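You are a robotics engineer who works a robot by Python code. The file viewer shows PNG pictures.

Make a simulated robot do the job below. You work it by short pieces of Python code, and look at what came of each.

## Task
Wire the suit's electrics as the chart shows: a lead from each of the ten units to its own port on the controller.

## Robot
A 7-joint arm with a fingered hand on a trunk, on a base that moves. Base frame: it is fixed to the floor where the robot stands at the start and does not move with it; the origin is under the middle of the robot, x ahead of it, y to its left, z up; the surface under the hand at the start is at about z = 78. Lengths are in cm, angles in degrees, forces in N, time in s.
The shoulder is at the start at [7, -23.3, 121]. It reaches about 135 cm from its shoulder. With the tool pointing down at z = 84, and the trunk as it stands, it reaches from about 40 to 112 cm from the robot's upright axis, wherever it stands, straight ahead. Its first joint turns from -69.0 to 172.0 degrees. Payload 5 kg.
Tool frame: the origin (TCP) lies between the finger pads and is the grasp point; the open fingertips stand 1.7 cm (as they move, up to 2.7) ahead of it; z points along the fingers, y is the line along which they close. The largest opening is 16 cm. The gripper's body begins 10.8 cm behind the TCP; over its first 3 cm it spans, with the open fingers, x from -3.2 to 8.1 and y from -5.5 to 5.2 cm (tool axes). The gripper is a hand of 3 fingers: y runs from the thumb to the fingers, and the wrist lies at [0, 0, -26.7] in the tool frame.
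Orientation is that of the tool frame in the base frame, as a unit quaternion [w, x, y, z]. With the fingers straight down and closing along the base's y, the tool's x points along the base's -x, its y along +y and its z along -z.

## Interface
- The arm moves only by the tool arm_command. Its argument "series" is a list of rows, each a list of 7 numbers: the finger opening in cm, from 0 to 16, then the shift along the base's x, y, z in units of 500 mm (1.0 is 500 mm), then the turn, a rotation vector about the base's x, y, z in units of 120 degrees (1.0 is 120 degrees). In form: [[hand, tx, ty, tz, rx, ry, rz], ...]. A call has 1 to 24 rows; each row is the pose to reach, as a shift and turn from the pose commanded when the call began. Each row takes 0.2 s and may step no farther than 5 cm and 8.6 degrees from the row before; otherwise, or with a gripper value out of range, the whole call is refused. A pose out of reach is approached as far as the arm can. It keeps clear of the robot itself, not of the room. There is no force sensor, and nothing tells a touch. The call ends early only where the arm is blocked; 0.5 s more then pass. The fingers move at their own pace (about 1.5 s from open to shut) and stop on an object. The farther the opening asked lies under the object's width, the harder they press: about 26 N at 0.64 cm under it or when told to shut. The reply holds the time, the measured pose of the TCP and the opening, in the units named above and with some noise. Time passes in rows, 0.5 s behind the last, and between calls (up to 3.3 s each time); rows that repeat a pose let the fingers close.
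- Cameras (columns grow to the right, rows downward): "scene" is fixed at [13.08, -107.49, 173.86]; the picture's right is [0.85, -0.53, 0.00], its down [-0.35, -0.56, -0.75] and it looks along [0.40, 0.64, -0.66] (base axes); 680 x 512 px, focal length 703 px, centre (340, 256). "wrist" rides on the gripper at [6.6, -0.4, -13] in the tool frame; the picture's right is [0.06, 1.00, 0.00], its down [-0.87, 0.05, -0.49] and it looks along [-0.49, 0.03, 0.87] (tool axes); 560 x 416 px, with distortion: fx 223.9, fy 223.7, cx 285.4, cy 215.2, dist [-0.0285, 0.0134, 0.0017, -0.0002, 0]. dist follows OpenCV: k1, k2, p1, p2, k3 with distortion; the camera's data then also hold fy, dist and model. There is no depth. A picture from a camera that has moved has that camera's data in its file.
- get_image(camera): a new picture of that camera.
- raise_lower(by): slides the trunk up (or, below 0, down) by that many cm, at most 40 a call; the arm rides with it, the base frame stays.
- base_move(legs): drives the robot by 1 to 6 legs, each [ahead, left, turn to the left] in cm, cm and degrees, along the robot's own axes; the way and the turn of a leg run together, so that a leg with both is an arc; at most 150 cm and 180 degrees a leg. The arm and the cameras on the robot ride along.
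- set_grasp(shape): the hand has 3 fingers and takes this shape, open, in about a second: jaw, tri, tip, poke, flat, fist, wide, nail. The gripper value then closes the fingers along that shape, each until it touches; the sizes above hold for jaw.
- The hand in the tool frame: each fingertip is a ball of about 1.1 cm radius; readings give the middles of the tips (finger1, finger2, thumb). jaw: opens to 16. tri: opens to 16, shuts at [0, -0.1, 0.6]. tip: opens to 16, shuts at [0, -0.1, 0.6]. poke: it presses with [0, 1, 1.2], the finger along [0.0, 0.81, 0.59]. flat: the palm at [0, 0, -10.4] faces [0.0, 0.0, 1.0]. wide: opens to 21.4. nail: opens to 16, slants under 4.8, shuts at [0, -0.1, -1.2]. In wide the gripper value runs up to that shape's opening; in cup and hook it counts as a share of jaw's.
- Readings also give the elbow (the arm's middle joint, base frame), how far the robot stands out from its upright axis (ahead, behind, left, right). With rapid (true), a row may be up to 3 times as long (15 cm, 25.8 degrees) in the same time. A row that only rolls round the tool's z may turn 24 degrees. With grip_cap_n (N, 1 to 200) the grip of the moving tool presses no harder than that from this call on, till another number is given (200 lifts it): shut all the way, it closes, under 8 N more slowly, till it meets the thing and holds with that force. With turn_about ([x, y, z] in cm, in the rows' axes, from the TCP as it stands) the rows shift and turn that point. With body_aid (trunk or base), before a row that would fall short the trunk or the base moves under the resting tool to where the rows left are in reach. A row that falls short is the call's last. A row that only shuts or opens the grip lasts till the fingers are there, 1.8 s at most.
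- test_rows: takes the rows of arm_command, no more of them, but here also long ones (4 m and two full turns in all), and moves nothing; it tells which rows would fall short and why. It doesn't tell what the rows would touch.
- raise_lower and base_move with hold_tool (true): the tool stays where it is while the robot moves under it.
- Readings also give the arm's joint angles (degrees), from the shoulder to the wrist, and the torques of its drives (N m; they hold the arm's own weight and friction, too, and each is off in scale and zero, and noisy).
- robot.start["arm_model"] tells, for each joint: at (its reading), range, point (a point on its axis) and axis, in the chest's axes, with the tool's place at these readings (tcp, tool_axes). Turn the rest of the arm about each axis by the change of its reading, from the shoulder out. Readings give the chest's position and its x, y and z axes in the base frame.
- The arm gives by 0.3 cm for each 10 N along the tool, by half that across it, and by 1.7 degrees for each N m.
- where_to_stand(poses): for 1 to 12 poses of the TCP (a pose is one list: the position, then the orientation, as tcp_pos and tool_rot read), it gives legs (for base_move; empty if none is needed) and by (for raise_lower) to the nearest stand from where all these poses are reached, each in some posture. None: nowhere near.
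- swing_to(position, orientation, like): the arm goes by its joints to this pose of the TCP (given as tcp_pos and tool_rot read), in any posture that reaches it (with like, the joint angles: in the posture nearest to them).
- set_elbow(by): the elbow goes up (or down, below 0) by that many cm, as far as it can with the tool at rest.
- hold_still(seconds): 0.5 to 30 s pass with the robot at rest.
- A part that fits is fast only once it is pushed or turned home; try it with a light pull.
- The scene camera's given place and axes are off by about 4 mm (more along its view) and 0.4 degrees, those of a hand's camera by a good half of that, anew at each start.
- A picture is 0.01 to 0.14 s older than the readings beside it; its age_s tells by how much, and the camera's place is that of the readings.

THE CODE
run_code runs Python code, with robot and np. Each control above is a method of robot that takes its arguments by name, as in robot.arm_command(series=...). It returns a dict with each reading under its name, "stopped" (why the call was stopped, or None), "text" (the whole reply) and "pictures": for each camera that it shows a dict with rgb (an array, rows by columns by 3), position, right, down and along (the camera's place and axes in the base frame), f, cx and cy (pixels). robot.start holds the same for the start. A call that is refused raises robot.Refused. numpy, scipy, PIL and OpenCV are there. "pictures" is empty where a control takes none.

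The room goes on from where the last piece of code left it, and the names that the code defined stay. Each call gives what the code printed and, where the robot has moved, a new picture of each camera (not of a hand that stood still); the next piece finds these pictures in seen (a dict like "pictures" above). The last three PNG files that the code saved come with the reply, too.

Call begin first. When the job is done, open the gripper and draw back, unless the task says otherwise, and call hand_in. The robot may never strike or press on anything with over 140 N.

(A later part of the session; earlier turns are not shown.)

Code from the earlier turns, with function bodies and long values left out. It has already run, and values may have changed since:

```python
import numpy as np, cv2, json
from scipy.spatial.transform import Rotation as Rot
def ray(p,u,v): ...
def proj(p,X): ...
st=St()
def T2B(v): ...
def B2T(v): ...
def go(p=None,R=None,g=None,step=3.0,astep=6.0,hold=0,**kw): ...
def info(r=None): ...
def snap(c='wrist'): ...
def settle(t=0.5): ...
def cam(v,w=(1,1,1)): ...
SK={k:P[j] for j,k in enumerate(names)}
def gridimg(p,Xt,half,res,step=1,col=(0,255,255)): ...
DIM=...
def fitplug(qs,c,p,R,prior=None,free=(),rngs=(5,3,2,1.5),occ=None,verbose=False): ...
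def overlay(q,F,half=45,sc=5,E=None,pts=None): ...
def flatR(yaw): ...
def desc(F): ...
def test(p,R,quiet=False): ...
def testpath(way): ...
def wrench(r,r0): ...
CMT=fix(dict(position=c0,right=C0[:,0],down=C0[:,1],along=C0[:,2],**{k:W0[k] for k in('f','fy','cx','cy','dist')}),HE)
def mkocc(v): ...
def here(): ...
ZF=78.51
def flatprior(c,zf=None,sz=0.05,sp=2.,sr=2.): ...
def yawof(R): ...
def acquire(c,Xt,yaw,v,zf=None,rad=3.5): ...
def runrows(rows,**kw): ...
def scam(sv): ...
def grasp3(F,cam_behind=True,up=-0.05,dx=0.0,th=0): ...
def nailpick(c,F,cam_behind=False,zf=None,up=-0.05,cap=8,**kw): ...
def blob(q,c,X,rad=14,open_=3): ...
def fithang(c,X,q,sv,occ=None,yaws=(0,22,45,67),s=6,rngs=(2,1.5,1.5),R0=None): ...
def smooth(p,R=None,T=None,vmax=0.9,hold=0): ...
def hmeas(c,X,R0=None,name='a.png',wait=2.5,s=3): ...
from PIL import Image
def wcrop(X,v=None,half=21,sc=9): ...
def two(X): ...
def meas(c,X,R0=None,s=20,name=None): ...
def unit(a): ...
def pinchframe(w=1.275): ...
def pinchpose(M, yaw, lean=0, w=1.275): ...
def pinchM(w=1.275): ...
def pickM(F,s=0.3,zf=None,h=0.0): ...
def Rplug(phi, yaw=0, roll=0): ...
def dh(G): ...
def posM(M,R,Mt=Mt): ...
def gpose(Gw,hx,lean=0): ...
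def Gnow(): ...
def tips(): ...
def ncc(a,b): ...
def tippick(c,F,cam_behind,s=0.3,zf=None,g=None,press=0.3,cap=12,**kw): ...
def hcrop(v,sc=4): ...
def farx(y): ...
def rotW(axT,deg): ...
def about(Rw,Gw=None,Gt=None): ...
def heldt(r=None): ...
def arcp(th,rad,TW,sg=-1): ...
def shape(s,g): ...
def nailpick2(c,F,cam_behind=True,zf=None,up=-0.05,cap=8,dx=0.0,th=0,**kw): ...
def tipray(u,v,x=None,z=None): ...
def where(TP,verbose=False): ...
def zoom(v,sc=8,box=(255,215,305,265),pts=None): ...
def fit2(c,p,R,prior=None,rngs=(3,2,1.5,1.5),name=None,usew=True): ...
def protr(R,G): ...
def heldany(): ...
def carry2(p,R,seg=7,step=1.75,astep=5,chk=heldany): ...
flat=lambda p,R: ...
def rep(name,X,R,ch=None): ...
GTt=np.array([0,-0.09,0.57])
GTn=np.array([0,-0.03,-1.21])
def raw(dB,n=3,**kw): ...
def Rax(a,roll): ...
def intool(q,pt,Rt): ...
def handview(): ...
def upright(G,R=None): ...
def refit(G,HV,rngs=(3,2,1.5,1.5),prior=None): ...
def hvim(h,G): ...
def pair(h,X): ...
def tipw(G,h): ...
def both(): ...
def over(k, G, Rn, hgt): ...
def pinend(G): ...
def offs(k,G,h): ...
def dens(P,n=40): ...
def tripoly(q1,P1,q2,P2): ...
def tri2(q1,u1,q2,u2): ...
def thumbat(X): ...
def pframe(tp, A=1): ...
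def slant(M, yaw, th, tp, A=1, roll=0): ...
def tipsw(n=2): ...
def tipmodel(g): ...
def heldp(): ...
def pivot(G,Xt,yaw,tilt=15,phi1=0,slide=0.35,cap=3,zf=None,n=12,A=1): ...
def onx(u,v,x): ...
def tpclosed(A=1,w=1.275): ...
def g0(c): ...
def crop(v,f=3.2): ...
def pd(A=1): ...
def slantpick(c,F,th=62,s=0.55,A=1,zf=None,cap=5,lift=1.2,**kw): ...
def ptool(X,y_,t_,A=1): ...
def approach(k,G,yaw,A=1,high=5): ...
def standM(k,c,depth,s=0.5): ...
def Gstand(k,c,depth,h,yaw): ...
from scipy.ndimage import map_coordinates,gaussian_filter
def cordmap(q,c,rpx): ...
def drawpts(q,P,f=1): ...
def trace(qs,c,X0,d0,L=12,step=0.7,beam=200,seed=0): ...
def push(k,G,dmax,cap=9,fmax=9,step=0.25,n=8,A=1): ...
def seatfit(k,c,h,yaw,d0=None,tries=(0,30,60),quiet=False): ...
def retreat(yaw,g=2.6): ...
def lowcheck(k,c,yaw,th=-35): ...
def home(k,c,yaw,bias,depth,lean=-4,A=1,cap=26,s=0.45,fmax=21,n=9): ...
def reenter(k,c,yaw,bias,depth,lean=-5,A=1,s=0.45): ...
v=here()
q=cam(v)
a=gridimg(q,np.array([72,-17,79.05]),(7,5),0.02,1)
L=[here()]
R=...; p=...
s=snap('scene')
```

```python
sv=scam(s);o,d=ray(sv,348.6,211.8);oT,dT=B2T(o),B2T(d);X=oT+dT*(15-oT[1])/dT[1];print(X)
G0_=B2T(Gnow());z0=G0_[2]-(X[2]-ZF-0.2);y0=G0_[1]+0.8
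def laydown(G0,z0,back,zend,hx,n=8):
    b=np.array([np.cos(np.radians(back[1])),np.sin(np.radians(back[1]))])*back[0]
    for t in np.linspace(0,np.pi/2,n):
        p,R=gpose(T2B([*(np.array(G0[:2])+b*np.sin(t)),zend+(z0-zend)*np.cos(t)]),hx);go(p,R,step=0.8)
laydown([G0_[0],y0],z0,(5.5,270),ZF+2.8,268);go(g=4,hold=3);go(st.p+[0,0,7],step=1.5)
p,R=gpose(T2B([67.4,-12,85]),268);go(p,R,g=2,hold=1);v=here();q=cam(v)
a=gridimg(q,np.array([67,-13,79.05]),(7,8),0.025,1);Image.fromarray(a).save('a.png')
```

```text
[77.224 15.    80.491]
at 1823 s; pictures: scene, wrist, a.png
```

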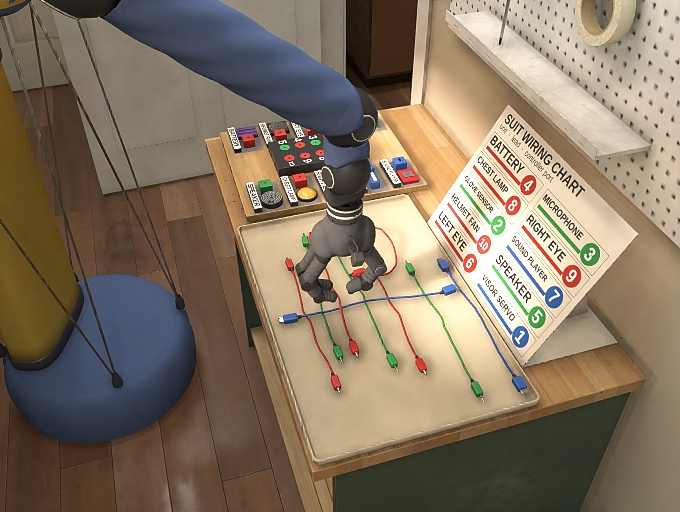

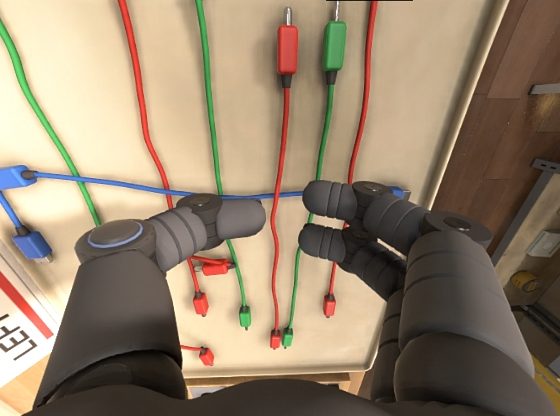

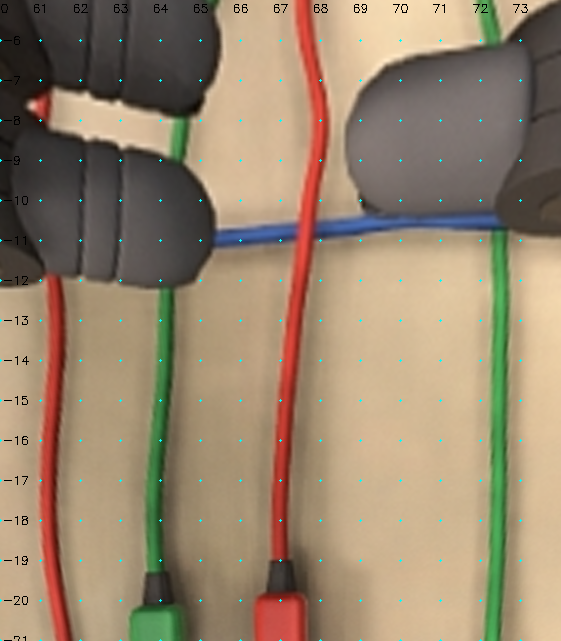

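```python
p,R=gpose(T2B([67.25,-13.8,ZF+3]),264);go(p,R,g=1.6,hold=1,grip_cap_n=5);p,R=gpose(T2B([67.25,-13.8,ZF+1.17]),264);go(p,R,step=0.6,hold=1);L=[here()]
go(g=0,hold=4);L.append(here());print(tips());go(st.p+[0,0,4],step=0.8);L.append(here())
Image.fromarray(np.hstack([cv2.resize(v['rgb'][60:290,180:400],None,fx=2,fy=2,interpolation=cv2.INTER_CUBIC) for v in L])).save('a.png')
```

```text
[[1.52, 0.47, -1.11], [-1.57, 0.64, -1.02], [0.01, -0.97, -1.22]]
at 1830 s; pictures: scene, wrist, a.png
```

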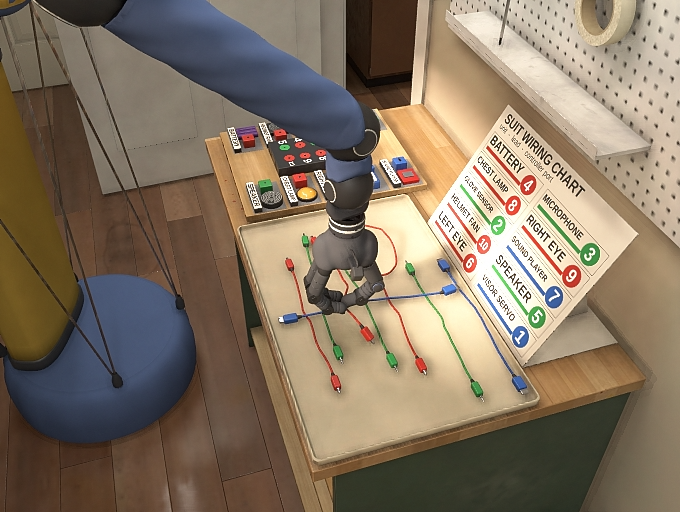

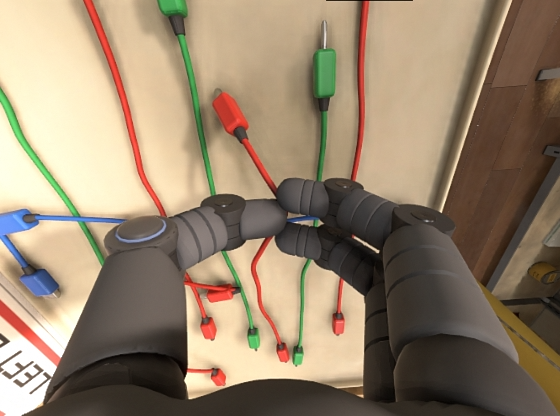

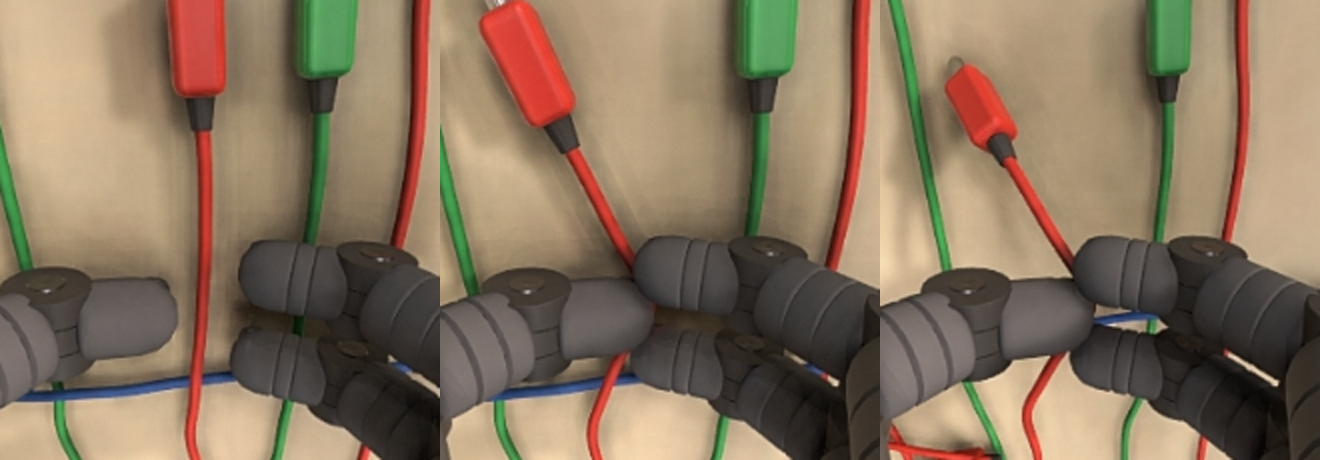

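```python
for X,hx in (([67,-11,89],255),([63,-3,91],175),([60.5,8,89],80)):
    p,R=gpose(T2B(X),hx);go(p,R,step=1.4,astep=5)
settle(1.5);h=handview();sv=scam(snap('scene'))
```

```text
at 1842 s; pictures: scene, wrist
```

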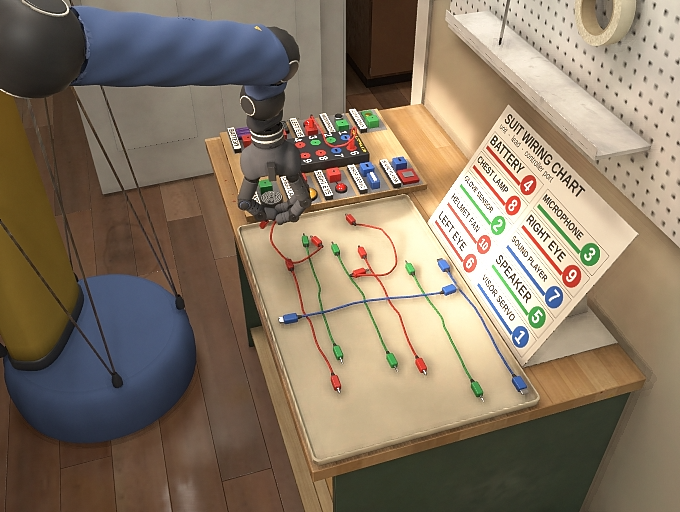

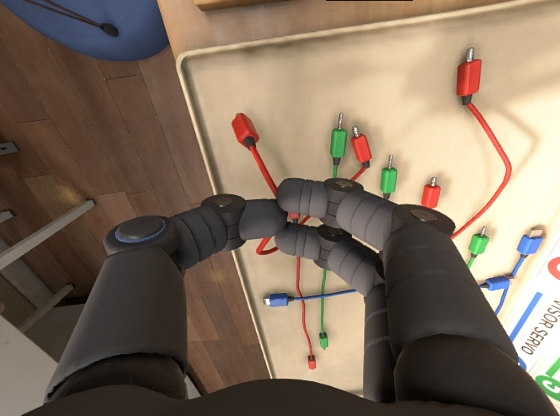

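```python
X,e=tri2(h['q'],(244,129),sv,(263,224));X=B2T(X);print(X,e);G0_=B2T(Gnow())
d=np.array([60.5,14.0])-X[:2];z0=G0_[2]-(X[2]-1.9-ZF-0.2)
laydown(G0_[:2]+d,z0,(2.0,275),ZF+1.9,80,n=5);go(g=3,hold=3);go(st.p+[0,0,7],step=1.5)
shape('tri',1.9);GT=GTt
p,R=gpose(T2B([76,-6,92]),90);go(p,R,g=5,hold=1);v=here()
```

```text
[58.175 12.596 83.389] 0.19773654086612644
at 1857 s; pictures: scene, wrist
```

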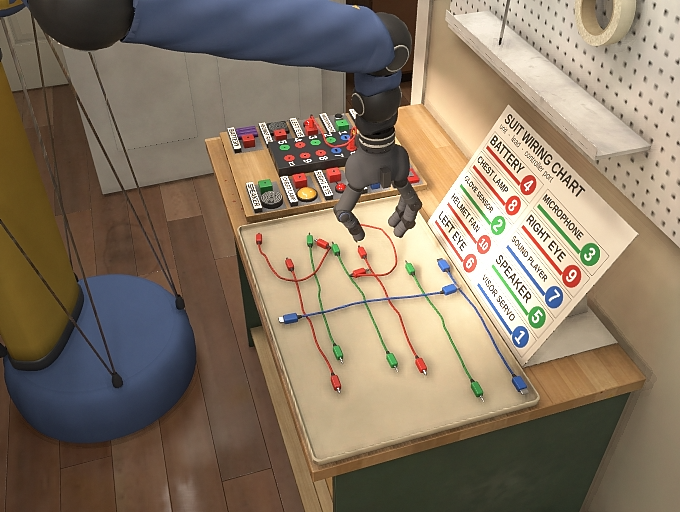

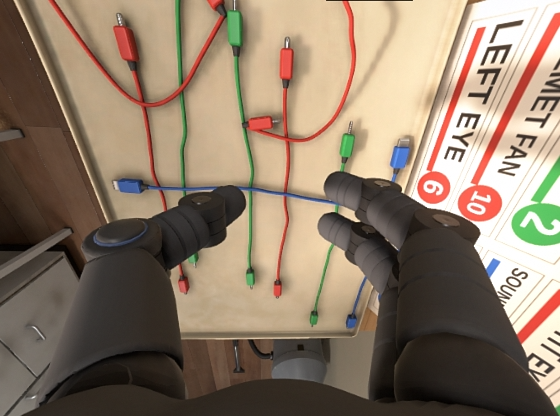

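```python
shape('nail',3);GT=GTn
p,R=gpose(T2B([60,-11,86]),178);go(p,R,g=4,hold=1);v=here();F=acquire('b',np.array([58,-10.8]),180,v)
Image.fromarray(overlay(cam(v),F,40,8)).save('b.png')
L=nailpick('b',F,cam_behind=False);Image.fromarray(np.hstack([crop(v) for v in L])).save('a.png')
```

```text
c [ 58.059 -10.83   79.085] yaw 177.9 pitch 0.0 roll -2.2 n [123] mad 0.07
c [ 58.077 -10.786  79.068] yaw 178.2 pitch 0.1 roll 0.3 n [132] mad 0.08
0.77 [[1.43, 1.43, -1.26], [-1.52, 1.33, -1.22], [0.02, -1.73, -1.35]]
at 1872 s; pictures: scene, wrist, b.png, a.png
```

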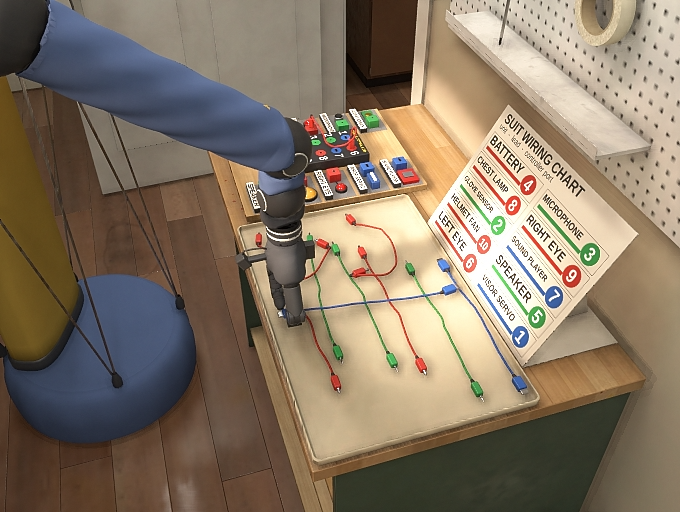

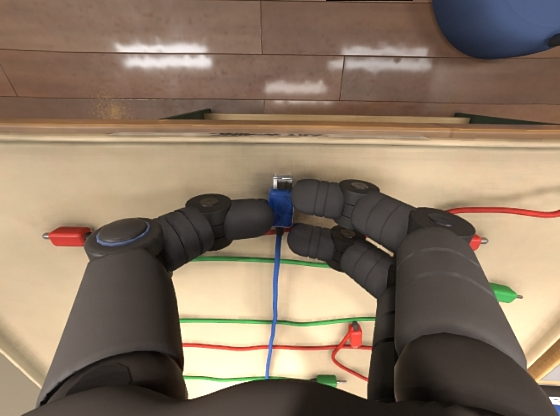

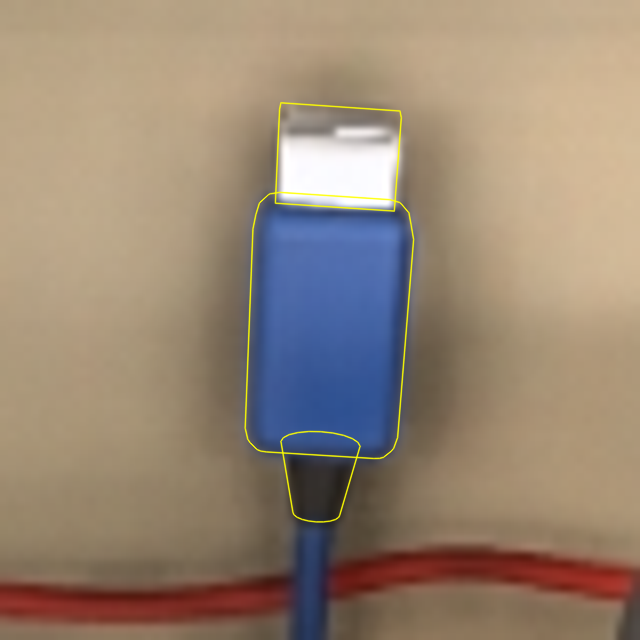

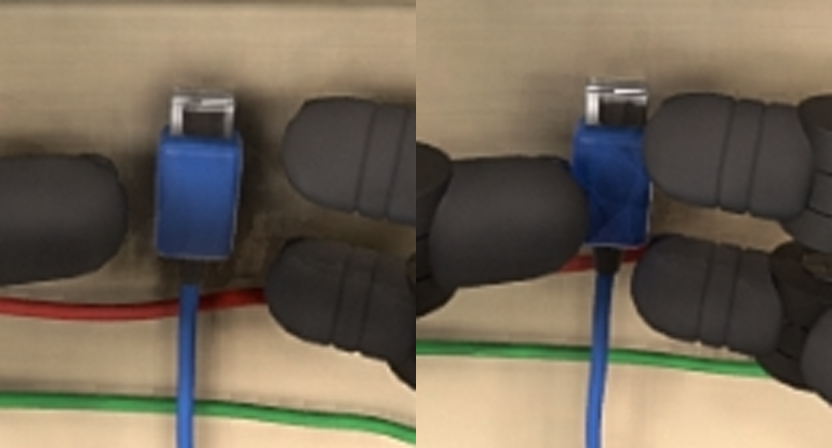

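```python
def nailplace(c,Xt,yaw,cam_behind=False,zf=None,via=None,up=0.05):
    zf=ZF if zf is None else zf;p,R=grasp3({'p':T2B([Xt[0],Xt[1],zf+DIM[c]['h']/2]),'R':flatR(yaw)},cam_behind,up)
    carry2(p+[0,0,3],R);go(p,R,step=0.7,hold=1);go(g=DIM[c]['w']+1.1,hold=3);go(st.p+[0,0,4],step=1)
for X,hx in (([62,-10,87],175),([73,2,90],135),([84,11,86],92)):
    carry2(*gpose(T2B(X),hx))
nailplace('b',[85.3,12.6],90);go(st.p+[0,0,3]);shape('tri',2);GT=GTt
p,R=gpose(T2B([86,-14,87]),90);go(p,R,g=5,hold=1);v=here();F=acquire('b',np.array([89.3,-12.1]),-5,v)
Image.fromarray(overlay(cam(v),F,40,8)).save('b.png')
```

```text
c [ 90.114 -14.314  79.11 ] yaw 66.6 pitch 0.7 roll 0.0 n [78] mad 0.06
at 1892 s; pictures: scene, wrist, b.png
```

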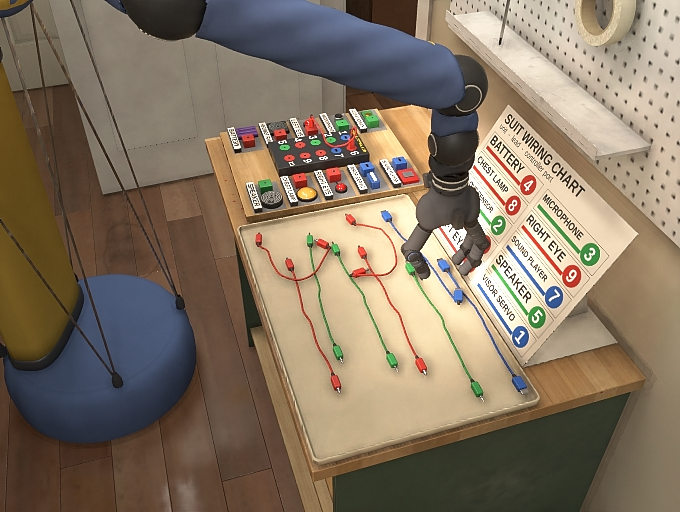

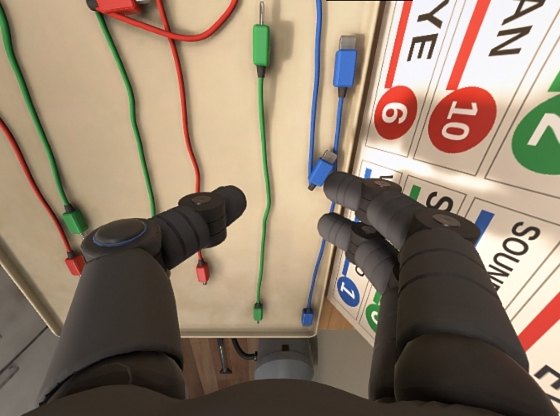

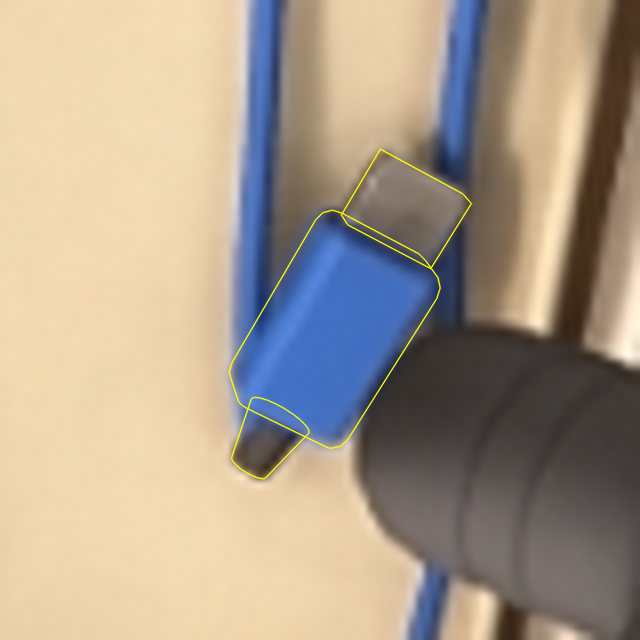

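```python
ZBAR=81.1
def leanover(M,yw,th,tp,frm=75,h=7):
    way=[slant(M+[0,0,h],y_,t_,tp) for y_,t_ in ((frm if yw<frm else yw,25),(frm if yw<frm else yw,th),(yw,th))]
    assert testpath(way)
    for p,R in way: go(p,R)
def recentre(c,G,th0,th1=70,Xt=(74.6,22.1),yaw=90,zs=ZBAR,A=1,off0=None):
    h2=DIM[c]['h']/2;tpn=np.array(tips());off0=1.08 if off0 is None else off0
    P=lambda z,t: slant(T2B([Xt[0],Xt[1],zs+z]),yaw,t,tpn,A)
    p,R=P(off0+3.2,th0);carry2(p,R,chk=heldp);go(*P(off0+0.9,th0),step=1,hold=1);h=handview()
    b=h['pt']-st.p;pw=B2T(h['pt']+h['Rt']@G['p']);pc=B2T(st.p+st.R@G['p']);print('bias',B2T(b).round(2),'plug',pw.round(2));L=[h['v']];r0=st.last
    p,R=P(off0,th0);go(p-b,R,step=0.45,grip_cap_n=3)
    rows=[(P(off0+(h2-0.08-off0)*k,th0+(th1-th0)*k)[0]-b,P(0,th0+(th1-th0)*k)[1],0) for k in np.linspace(0,1,6)[1:]];runrows(rows+[rows[-1]]*2)
    h=handview();print('F',wrench(st.last,r0).round(1),'tips h',((h['pt']+np.array(tips())@h['Rt'].T)[:,2]-zs).round(2),tips(),'%.2f'%pd(A));L.append(h['v'])
    a=T2B([np.cos(np.radians(yaw)),np.sin(np.radians(yaw)),0]);q=dict(h['q']);q.pop('f32',None)
    F=fitplug([q],c,T2B([Xt[0],Xt[1],zs+h2])+a*0.55,flatR(yaw),prior=flatprior(c,zs,sz=0.03,sp=4,sr=6),rngs=(5,3,2,1.5),occ=[mkocc(h['v'])]);print(desc(F))
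    G=dict(F);G['p']=h['Rt'].T@(F['p']-h['pt']);G['R']=h['Rt'].T@F['R'];print(dh(G));im=overlay(q,F,35,6.4)
    go(st.p+[0,0,0.1],hold=1,grip_cap_n=10);go(st.p+[0,0,2.5],step=0.7);L.append(here());print(tips(),'%.2f'%pd(A))
    return G,L,im
p,R=gpose(T2B([85,6,87]),90);go(p,R,g=2.2,hold=1);v=here();F=acquire('b',np.array([85.3,12.6]),90,v)
leanover(pickM(F,0.5),yawof(F['R']),62,tipmodel(1.8))
G,L=slantpick('b',F,th=62,s=0.5);Image.fromarray(np.hstack([crop(v) for v in L])).save('b.png')
assert pd()>3.1
go(st.p+[0,0,3],step=1.2)
G,L,im=recentre('b',G,62);Image.fromarray(np.hstack([crop(L[0]),im,crop(L[2])])).save('a.png')
```

```text
c [85.231 12.849 79.1  ] yaw 94.9 pitch -0.0 roll -3.5 n [152] mad 0.06
c [85.164 12.792 79.095] yaw 94.5 pitch -0.7 roll -1.6 n [119] mad 0.08
F [-1.1  0.1  7.9] h [3.18 0.97 1.05] [[1.52, 1.19, 0.53], [-1.53, 1.78, 0.73], [-0.01, -1.34, 0.24]] 3.50
[[1.48, 1.25, 0.48], [-1.5, 1.64, 0.75], [0.0, -1.52, 0.51]] 3.51
bias [-0.12  0.03  0.03] plug [74.65 22.48 82.8 ]
F [ 1.  -1.4  1.9] tips h [3.05 0.63 0.67] [[1.48, 1.25, 0.48], [-1.5, 1.64, 0.75], [0.04, -1.6, 0.38]] 3.61
c [74.613 22.696 81.702] yaw 90.2 pitch -0.3 roll 1.1 n [52] mad 0.11
c [-0.59  0.12  1.15] ax [0.34 0.09 0.94] phi 20 x [ 0.45 -0.89 -0.08] tip [0.07 0.29 2.99] n [52] mad 0.11
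[[1.49, 1.22, 0.51], [-1.48, 1.62, 0.66], [0.03, -1.63, 0.36]] 3.60
at 1920 s; pictures: scene, wrist, b.png, a.png
```

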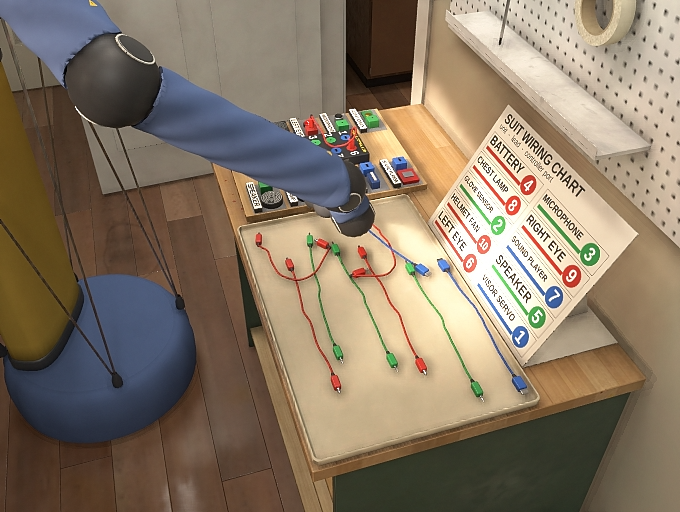

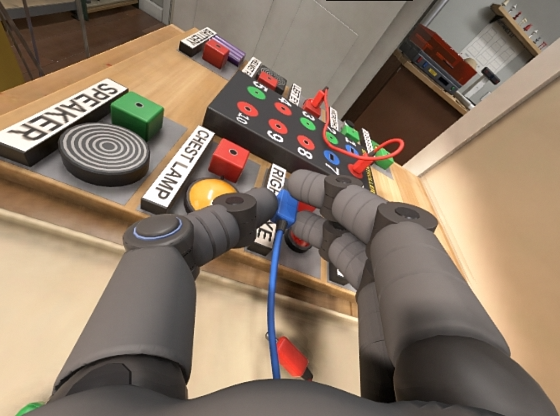

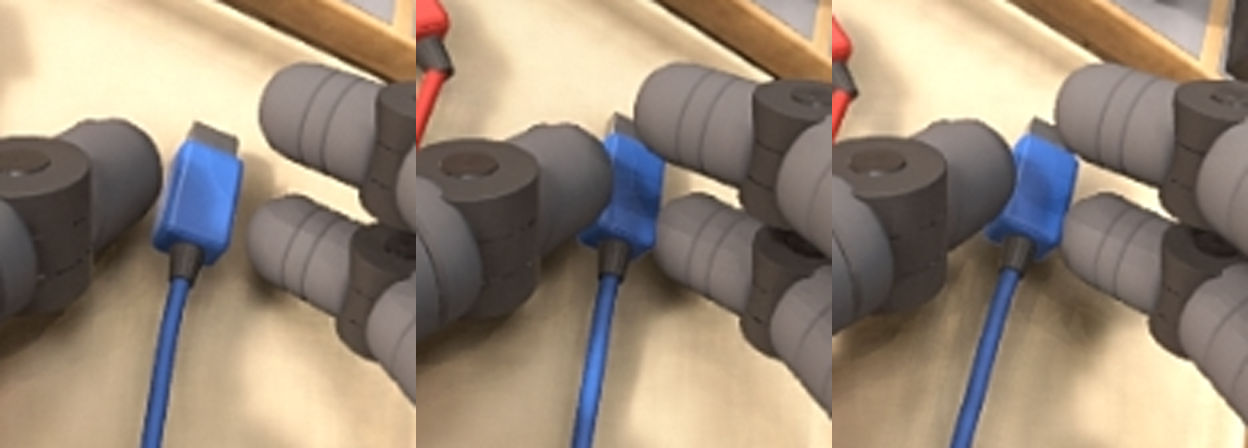

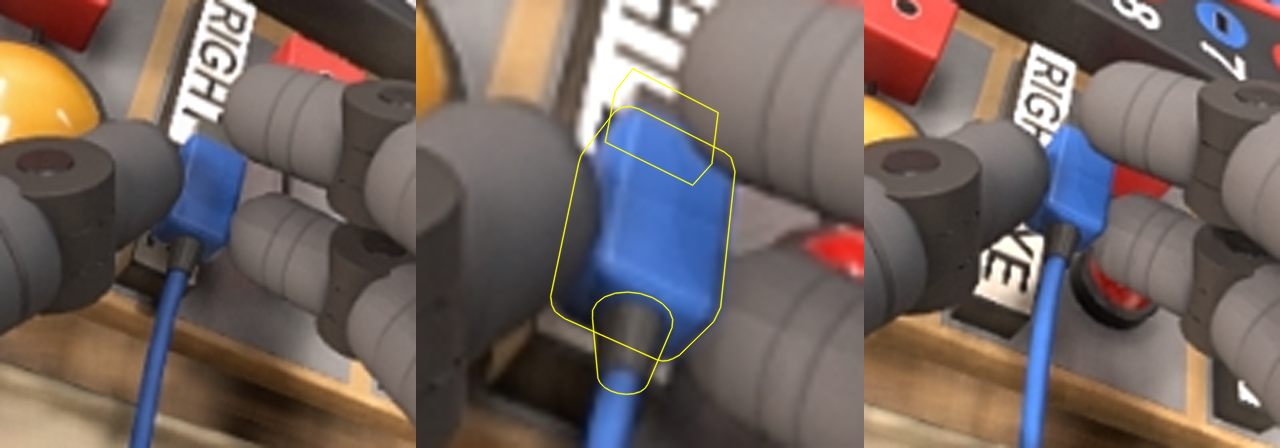

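```python
def measure(G,Xt,views_=((100,-18),(195,0)),A=1,tries=(0,)):
    HV=[]
    for y_,t_ in views_:
        carry2(*ptool(Xt,y_,t_,A),chk=heldp);HV.append(handview())
    out=[]
    for ro in tries:
        Gi=dict(G);Gi['R']=G['R']@Rot.from_euler('z',ro,degrees=True).as_matrix();out.append(refit(Gi,HV,rngs=(3,2,1.5,1.5)))
    G1=min(out,key=lambda g:g['mad']/sum(g['n']));print(tips(),'%.2f'%pd(A))
    return G1,HV
carry2(*ptool([80,13,87],92,30),chk=heldp)
G1,HV=measure(G,[84,8,84.5]);Image.fromarray(np.vstack([hvim(h,G1) for h in HV])).save('a.png')
```

```text
c [-0.67  0.12  1.25] ax [0.34 0.13 0.93] phi 20 x [ 0.6  -0.79 -0.11] tip [0.01 0.37 3.07] n [71, 62, 36] mad 0.14
[[1.47, 1.03, 0.51], [-1.47, 1.58, 0.7], [-0.03, -1.4, 0.52]] 3.31
at 1932 s; pictures: scene, wrist, a.png
```

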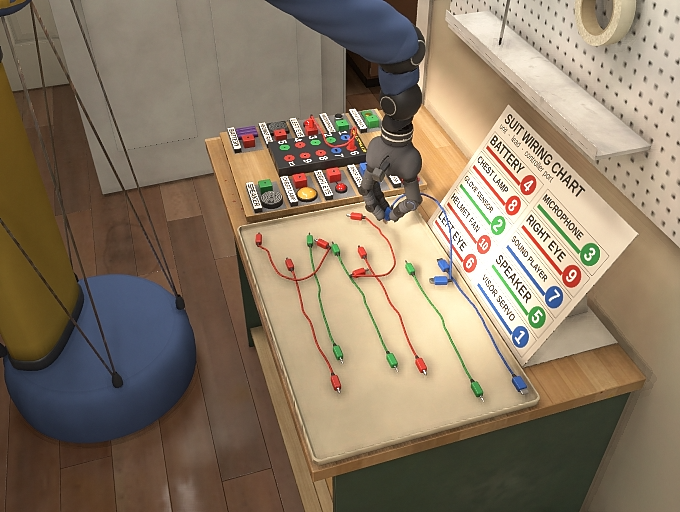

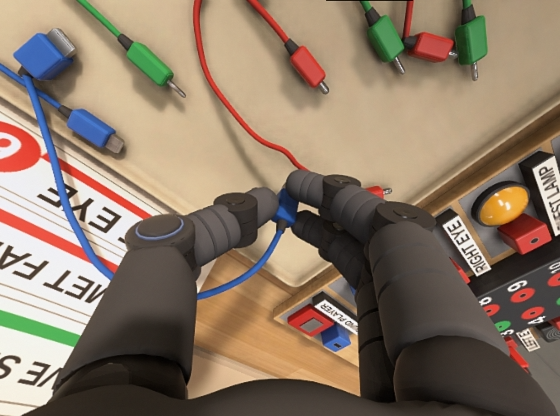

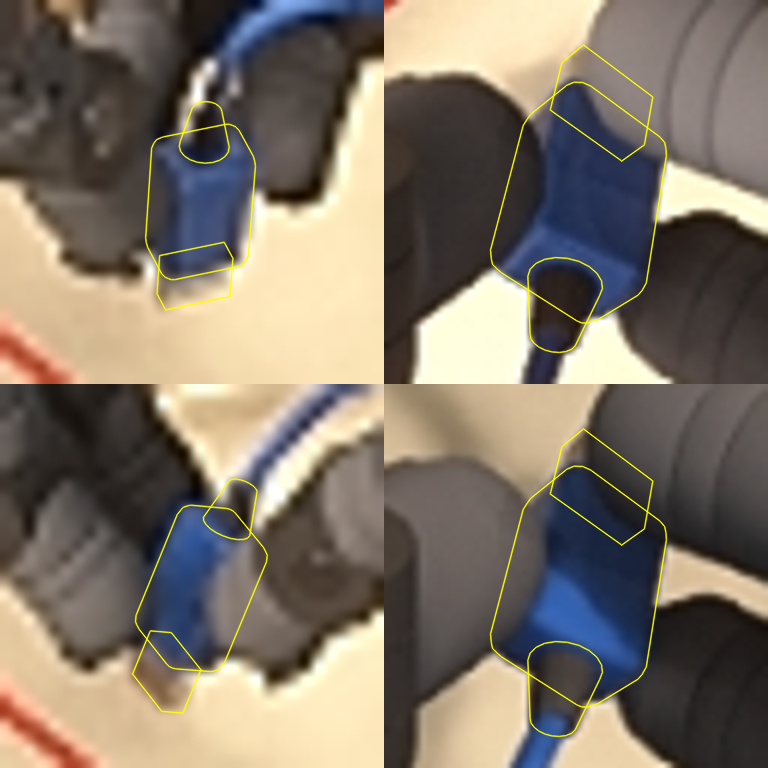

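```python
G=G1
def track(G,h,quiet=False):
    r_=unit(G['p']-CMT['position']);u_=G['R'][:,0];p0=G['p'].copy();a0=G['R'][:,2].copy()
    pr=lambda p,R:np.r_[(p-p0)@r_/0.02,(p-p0)/0.3,(R[:,2]-a0)/0.03]
    G2=fitplug([h['w']],G['c'],G['p'],G['R'],prior=pr,rngs=(3,2,1.5),occ=[mkocc(h['v'])])
    if not quiet: print('track',dh(G2))
    return G2
def over(k,G,Rn,hgt):
    R=upright(G,Rn);D=DIM[G['c']]
    if G['c']=='b':
        x=B2T(R@G['R'][:,0]);dy=(np.degrees(np.arctan2(x[1],x[0]))-90+90)%180-90;R=rotW([0,0,1],-dy)@R
    return SK[k]+[0,0,hgt]-R@pinend(G),R
def rollerr(G,h): x=B2T(h['Rt']@G['R'][:,0]);return (np.degrees(np.arctan2(x[1],x[0])))%180-90
carry2(*ptool([84,18,89],185,-10),chk=heldp)
h=approach('visor',G,180,high=4);print(offs('visor',G,h),rollerr(G,h));G2=track(G,h);print(offs('visor',G2,h),rollerr(G2,h))
Image.fromarray(np.vstack([hvim(h,G),hvim(h,G2)])).save('a.png')
```

```text
off [0.04 0.02 0.68] ax [ 0. -0. -1.] [[1.47, 1.03, 0.51], [-1.47, 1.58, 0.7], [-0.03, -1.4, 0.52]]
(array([-0.083, -0.029,  0.42 ]), array([ 0.001, -0.003, -1.   ])) 0.15231675769402386
track c [-0.69  0.12  1.24] ax [0.35 0.13 0.93] phi 21 x [ 0.66 -0.73 -0.15] tip [-0.    0.37  3.06] n [39] mad 0.09
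(array([-0.08 , -0.032,  0.437]), array([-0.005, -0.006, -1.   ])) -5.62248545630132
at 1939 s; pictures: scene, wrist, a.png
```

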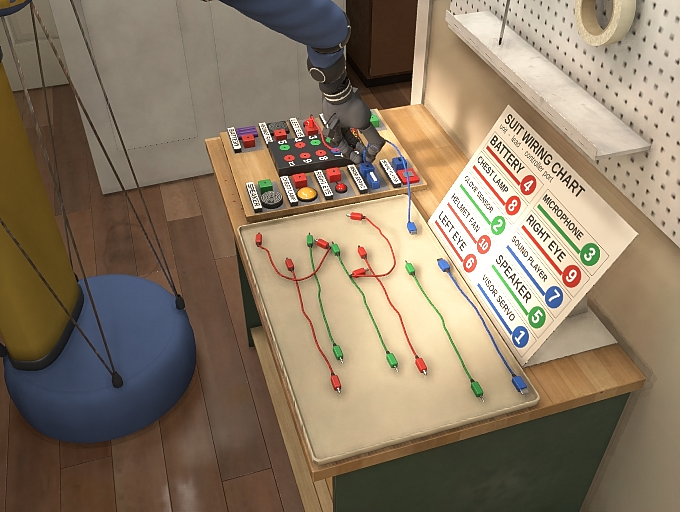

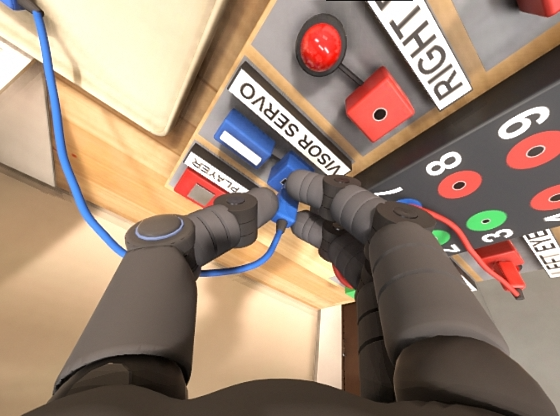

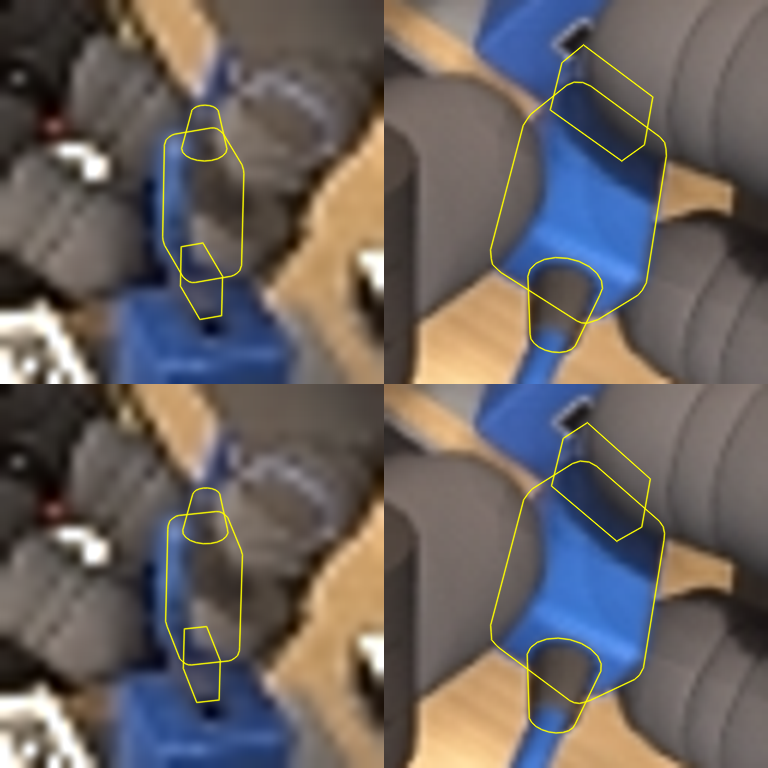

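```python
L,z0=push('visor',G,0.6,cap=10,fmax=7,step=0.2)
ims=[hvim(h,G) for h in L];Image.fromarray(np.vstack([ims[0]]+ims[-3:])).save('a.png')
```

```text
cmd 0.20 depth 0.07 xy [-0.04 -0.04] F [ 0.  -0.1  3. ] pd 3.27
cmd 0.40 depth 0.11 xy [ 0.02 -0.01] F [-0.2 -0.2  5. ] pd 3.27
cmd 0.60 depth 0.22 xy [ 0.11 -0.03] F [ 0.  -1.2  8.9] pd 3.27
at 1943 s; pictures: scene, wrist, a.png
```

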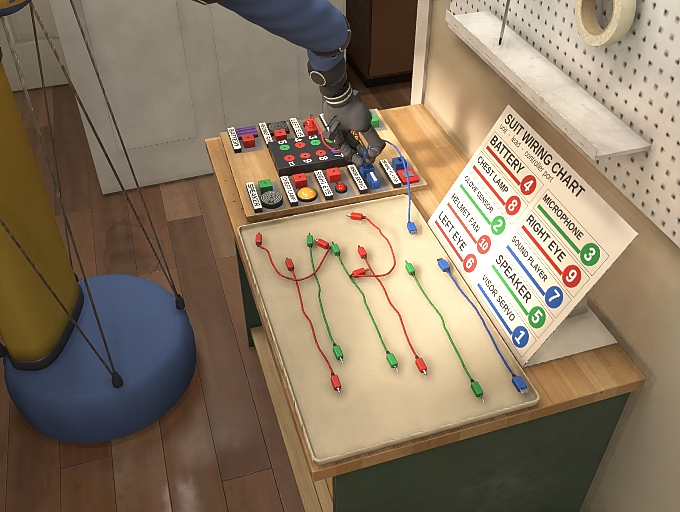

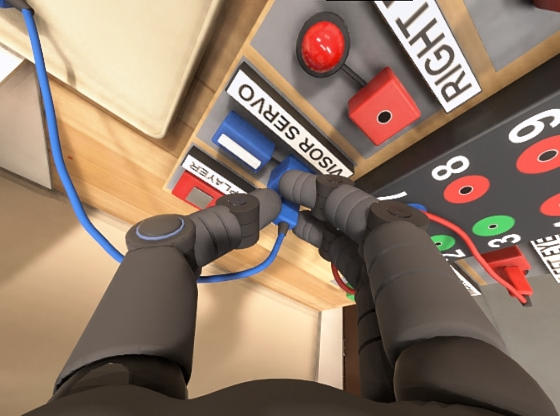

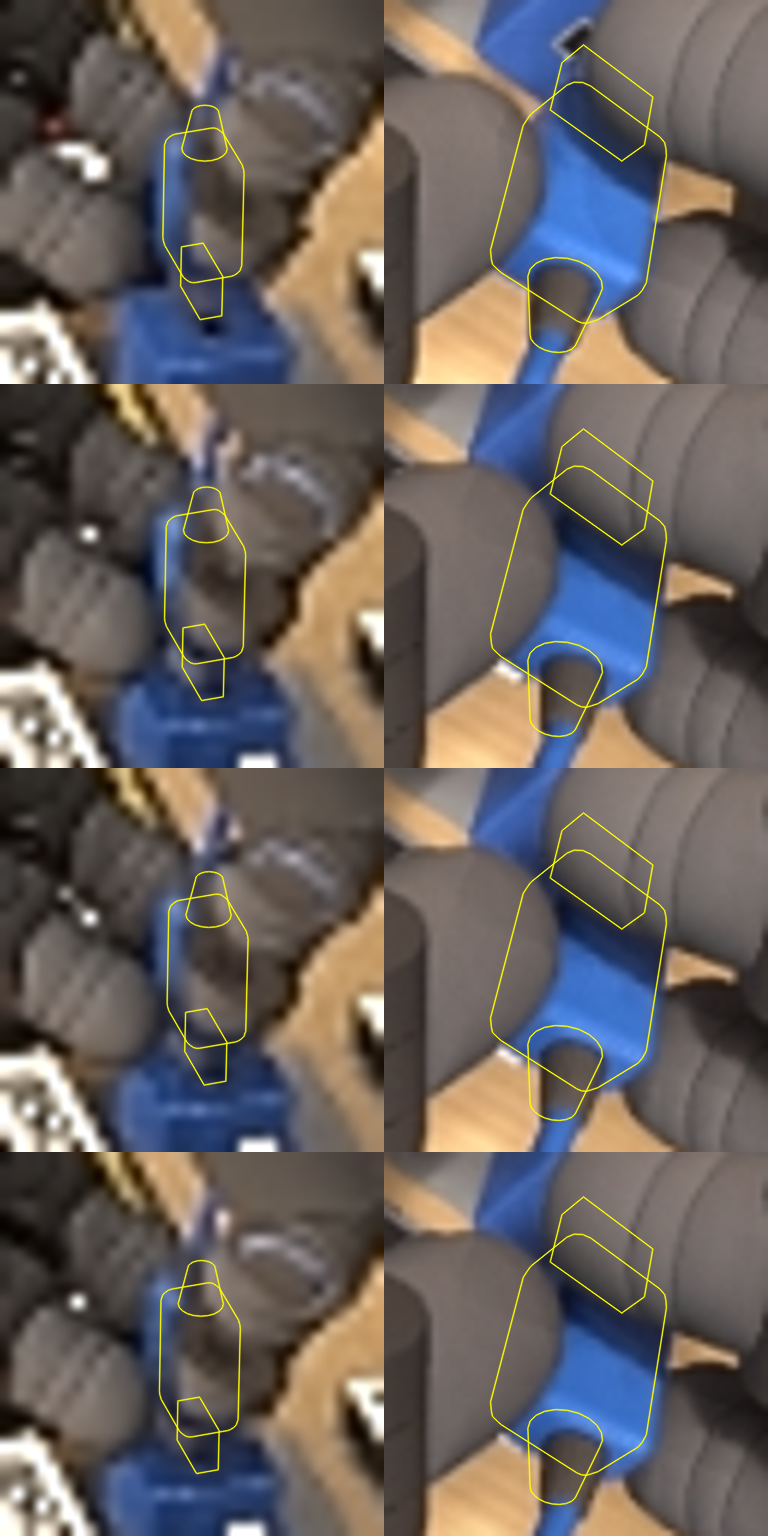

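```python
go(st.p+[0,0,1.2],step=0.6);go(st.p+[0,0,3],step=1.2,grip_cap_n=18);go(hold=6);print(tips(),pd())
carry2(*ptool([85,18,88],190,-5),chk=heldp)
G1,HV=measure(G,[85,11,84.5],((195,0),(100,-18),(195,0)));Image.fromarray(np.vstack([hvim(h,G1) for h in HV])).save('a.png')
```

```text
[[1.52, 0.72, 0.38], [-1.51, 1.69, 0.7], [0.05, -1.29, 0.4]] 3.3769809001532716
c [-0.73  0.28  1.18] ax [0.34 0.11 0.93] phi 20 x [ 0.75 -0.63 -0.2 ] tip [-0.07  0.49  3.  ] n [44, 65, 30, 22] mad 0.14
[[1.51, 0.67, 0.44], [-1.47, 1.67, 0.8], [0.05, -1.29, 0.4]] 3.35
at 1962 s; pictures: scene, wrist, a.png
```

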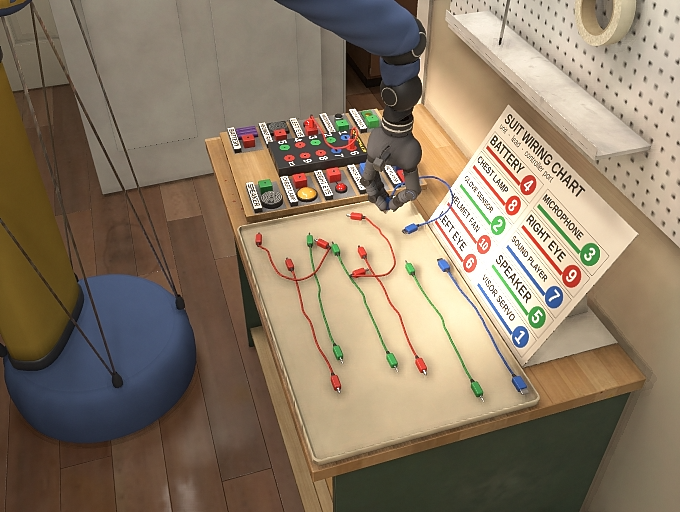

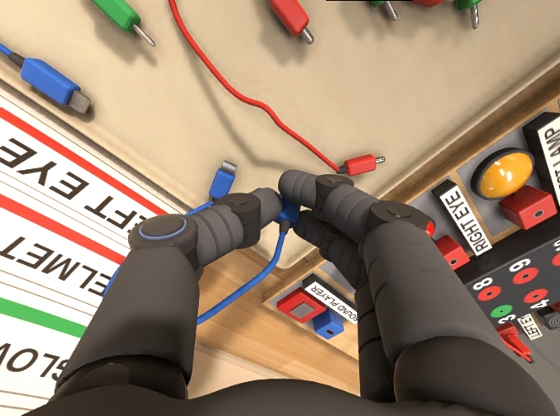

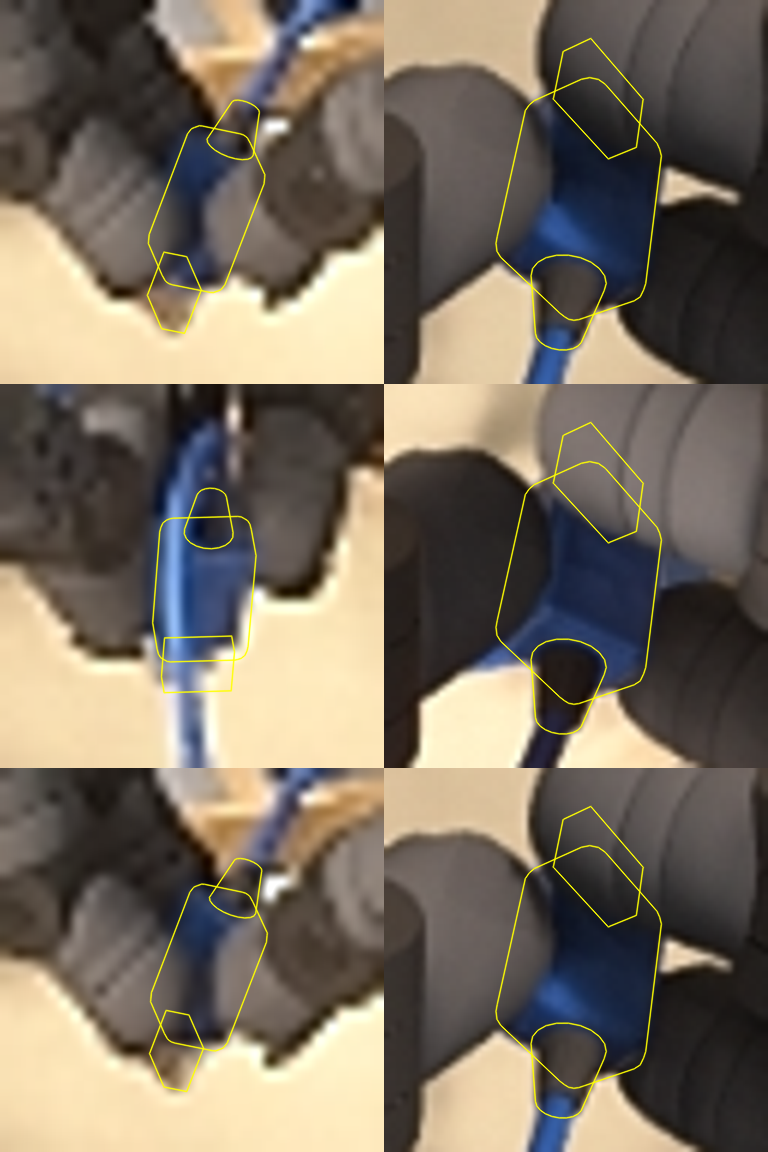

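```python
def rolledge(G,hs):
    D=DIM[G['c']];res={}
    ros=np.arange(-30,30.1,1.);ds=np.arange(-0.35,0.351,0.025);tot=np.zeros((len(ros),len(ds)))
    for h in hs:
        im=gaussian_filter(np.log(h['v']['rgb'].astype(np.float32).max(-1)+12),0.6)
        for i,ro in enumerate(ros):
            R=G['R']@Rot.from_euler('z',ro,degrees=True).as_matrix();sg=np.sign(R[:,1]@(CMT['position']-G['p']))
            xs=np.linspace(-1,1,15)*(D['w']/2-0.22);E=G['p']+R[:,1]*sg*(D['h']/2-0.06)-R[:,2]*(D['L']/2-0.06)+xs[:,None]*R[:,0]
            X=E[None]+ds[:,None,None]*R[:,2]
            f=lambda Y:(lambda u:map_coordinates(im,[u[:,1],u[:,0]],order=1))(proj(CMT,Y.reshape(-1,3))).reshape(len(ds),-1)
            d=f(X+R[:,2]*0.07)-f(X-R[:,2]*0.07);tot[i]+=np.maximum(0,np.abs(d.mean(1))-0.7*d.std(1))**2
    i,j=np.unravel_index(tot.argmax(),tot.shape);print('roll edge %.0f  shift %.2f strength %.3f'%(ros[i],ds[j],np.sqrt(tot.max())))
    return (G['R']@Rot.from_euler('z',ros[i],degrees=True).as_matrix()),np.sqrt(tot.max())
def refit2(G,HV,iw=-1):
    R0,s=rolledge(G,HV);y0=R0[:,1]
    pr=lambda p,R:np.array([R[:,0]@y0/0.01])
    h=HV[iw];G=fitplug([h_['s'] for h_ in HV]+[h['w']],G['c'],G['p'],R0,rngs=(2,1.5,1.5),occ=[None]*len(HV)+[mkocc(h['v'])],prior=pr);print(dh(G));return G
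G2=refit2(G1,HV);G2=refit2(G2,HV);Image.fromarray(np.vstack([hvim(h,G2) for h in HV])).save('a.png')
```

```text
roll edge -26  shift -0.17 strength 0.254
c [-0.58  0.31  1.18] ax [0.43 0.12 0.9 ] phi 26 x [ 0.42 -0.91 -0.08] tip [0.26 0.55 2.93] n [47, 64, 35, 22] mad 0.13
roll edge 0  shift -0.20 strength 0.269
c [-0.58  0.31  1.18] ax [0.43 0.12 0.9 ] phi 26 x [ 0.42 -0.91 -0.08] tip [0.26 0.55 2.93] n [47, 64, 35, 22] mad 0.12
at 1962 s; pictures: a.png
```

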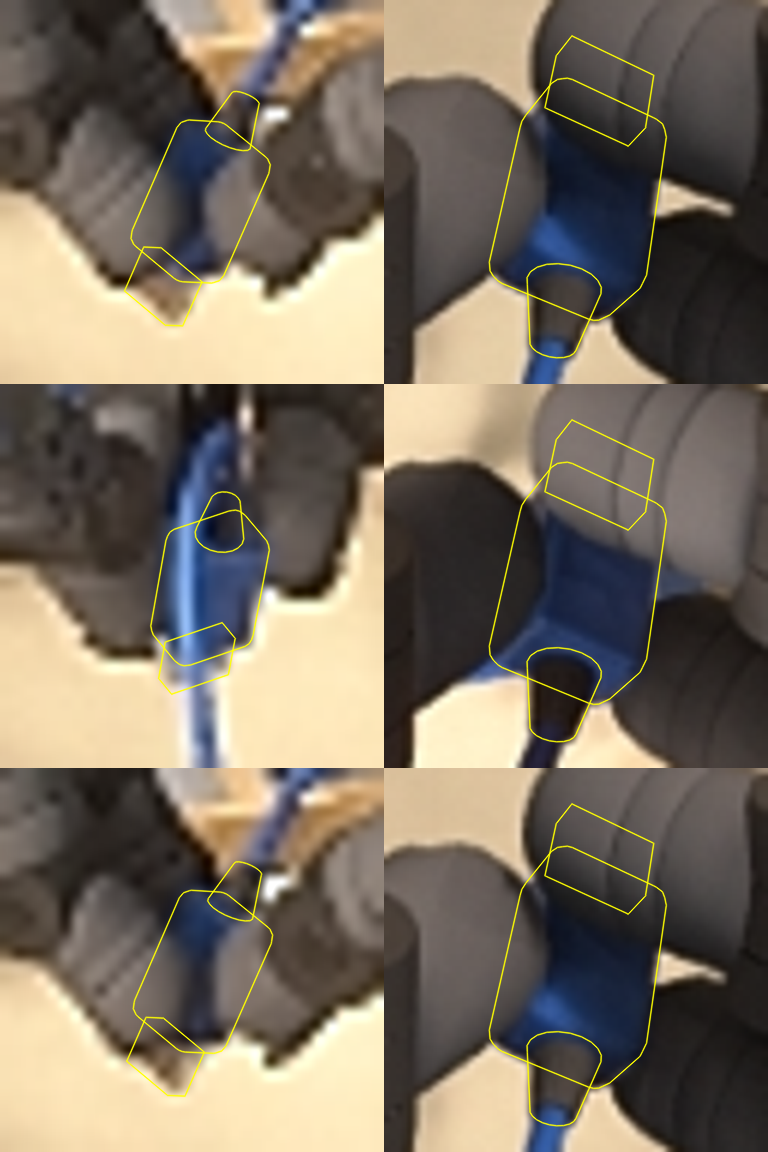

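```python
def vpose(Xt,yaw,away,A=1,th=0):
    # pinch at Xt, n toward yaw, then the whole hand leaned away from the scene camera
    Mt,C=pframe(tpclosed(A),A);R=rotW([np.cos(np.radians(165)),np.sin(np.radians(165)),0],away)@slant(np.zeros(3),yaw,th,tpclosed(A),A)[1]
    return T2B(Xt)-R@Mt,R
p,R=vpose([85,9,84.5],170,30);print(B2T(R[:,2]))
HW=[]
for y_,aw,t_ in ((170,30,0),(120,25,-5),(85,30,0)):
    p,R=vpose([85,9,84.5],y_,aw,th=t_)
    if not test(p,R): continue
    carry2(p,R,chk=heldp);HW.append(handview())
Image.fromarray(np.vstack([hvim(h,G2) for h in HW])).save('a.png');info()
```

```text
[-0.119 -0.417 -0.901]
t 1971.7 T [84.705  9.898 84.68 ] err [-0.01   0.033  0.008] [0.38  0.281 0.052] w 0.42 J [77.0, 12.4, -118.6, 66.0, -77.7, -20.5, 107.4] elb [58.11, -8.81, 140.55]
at 1972 s; pictures: scene, wrist, a.png
```

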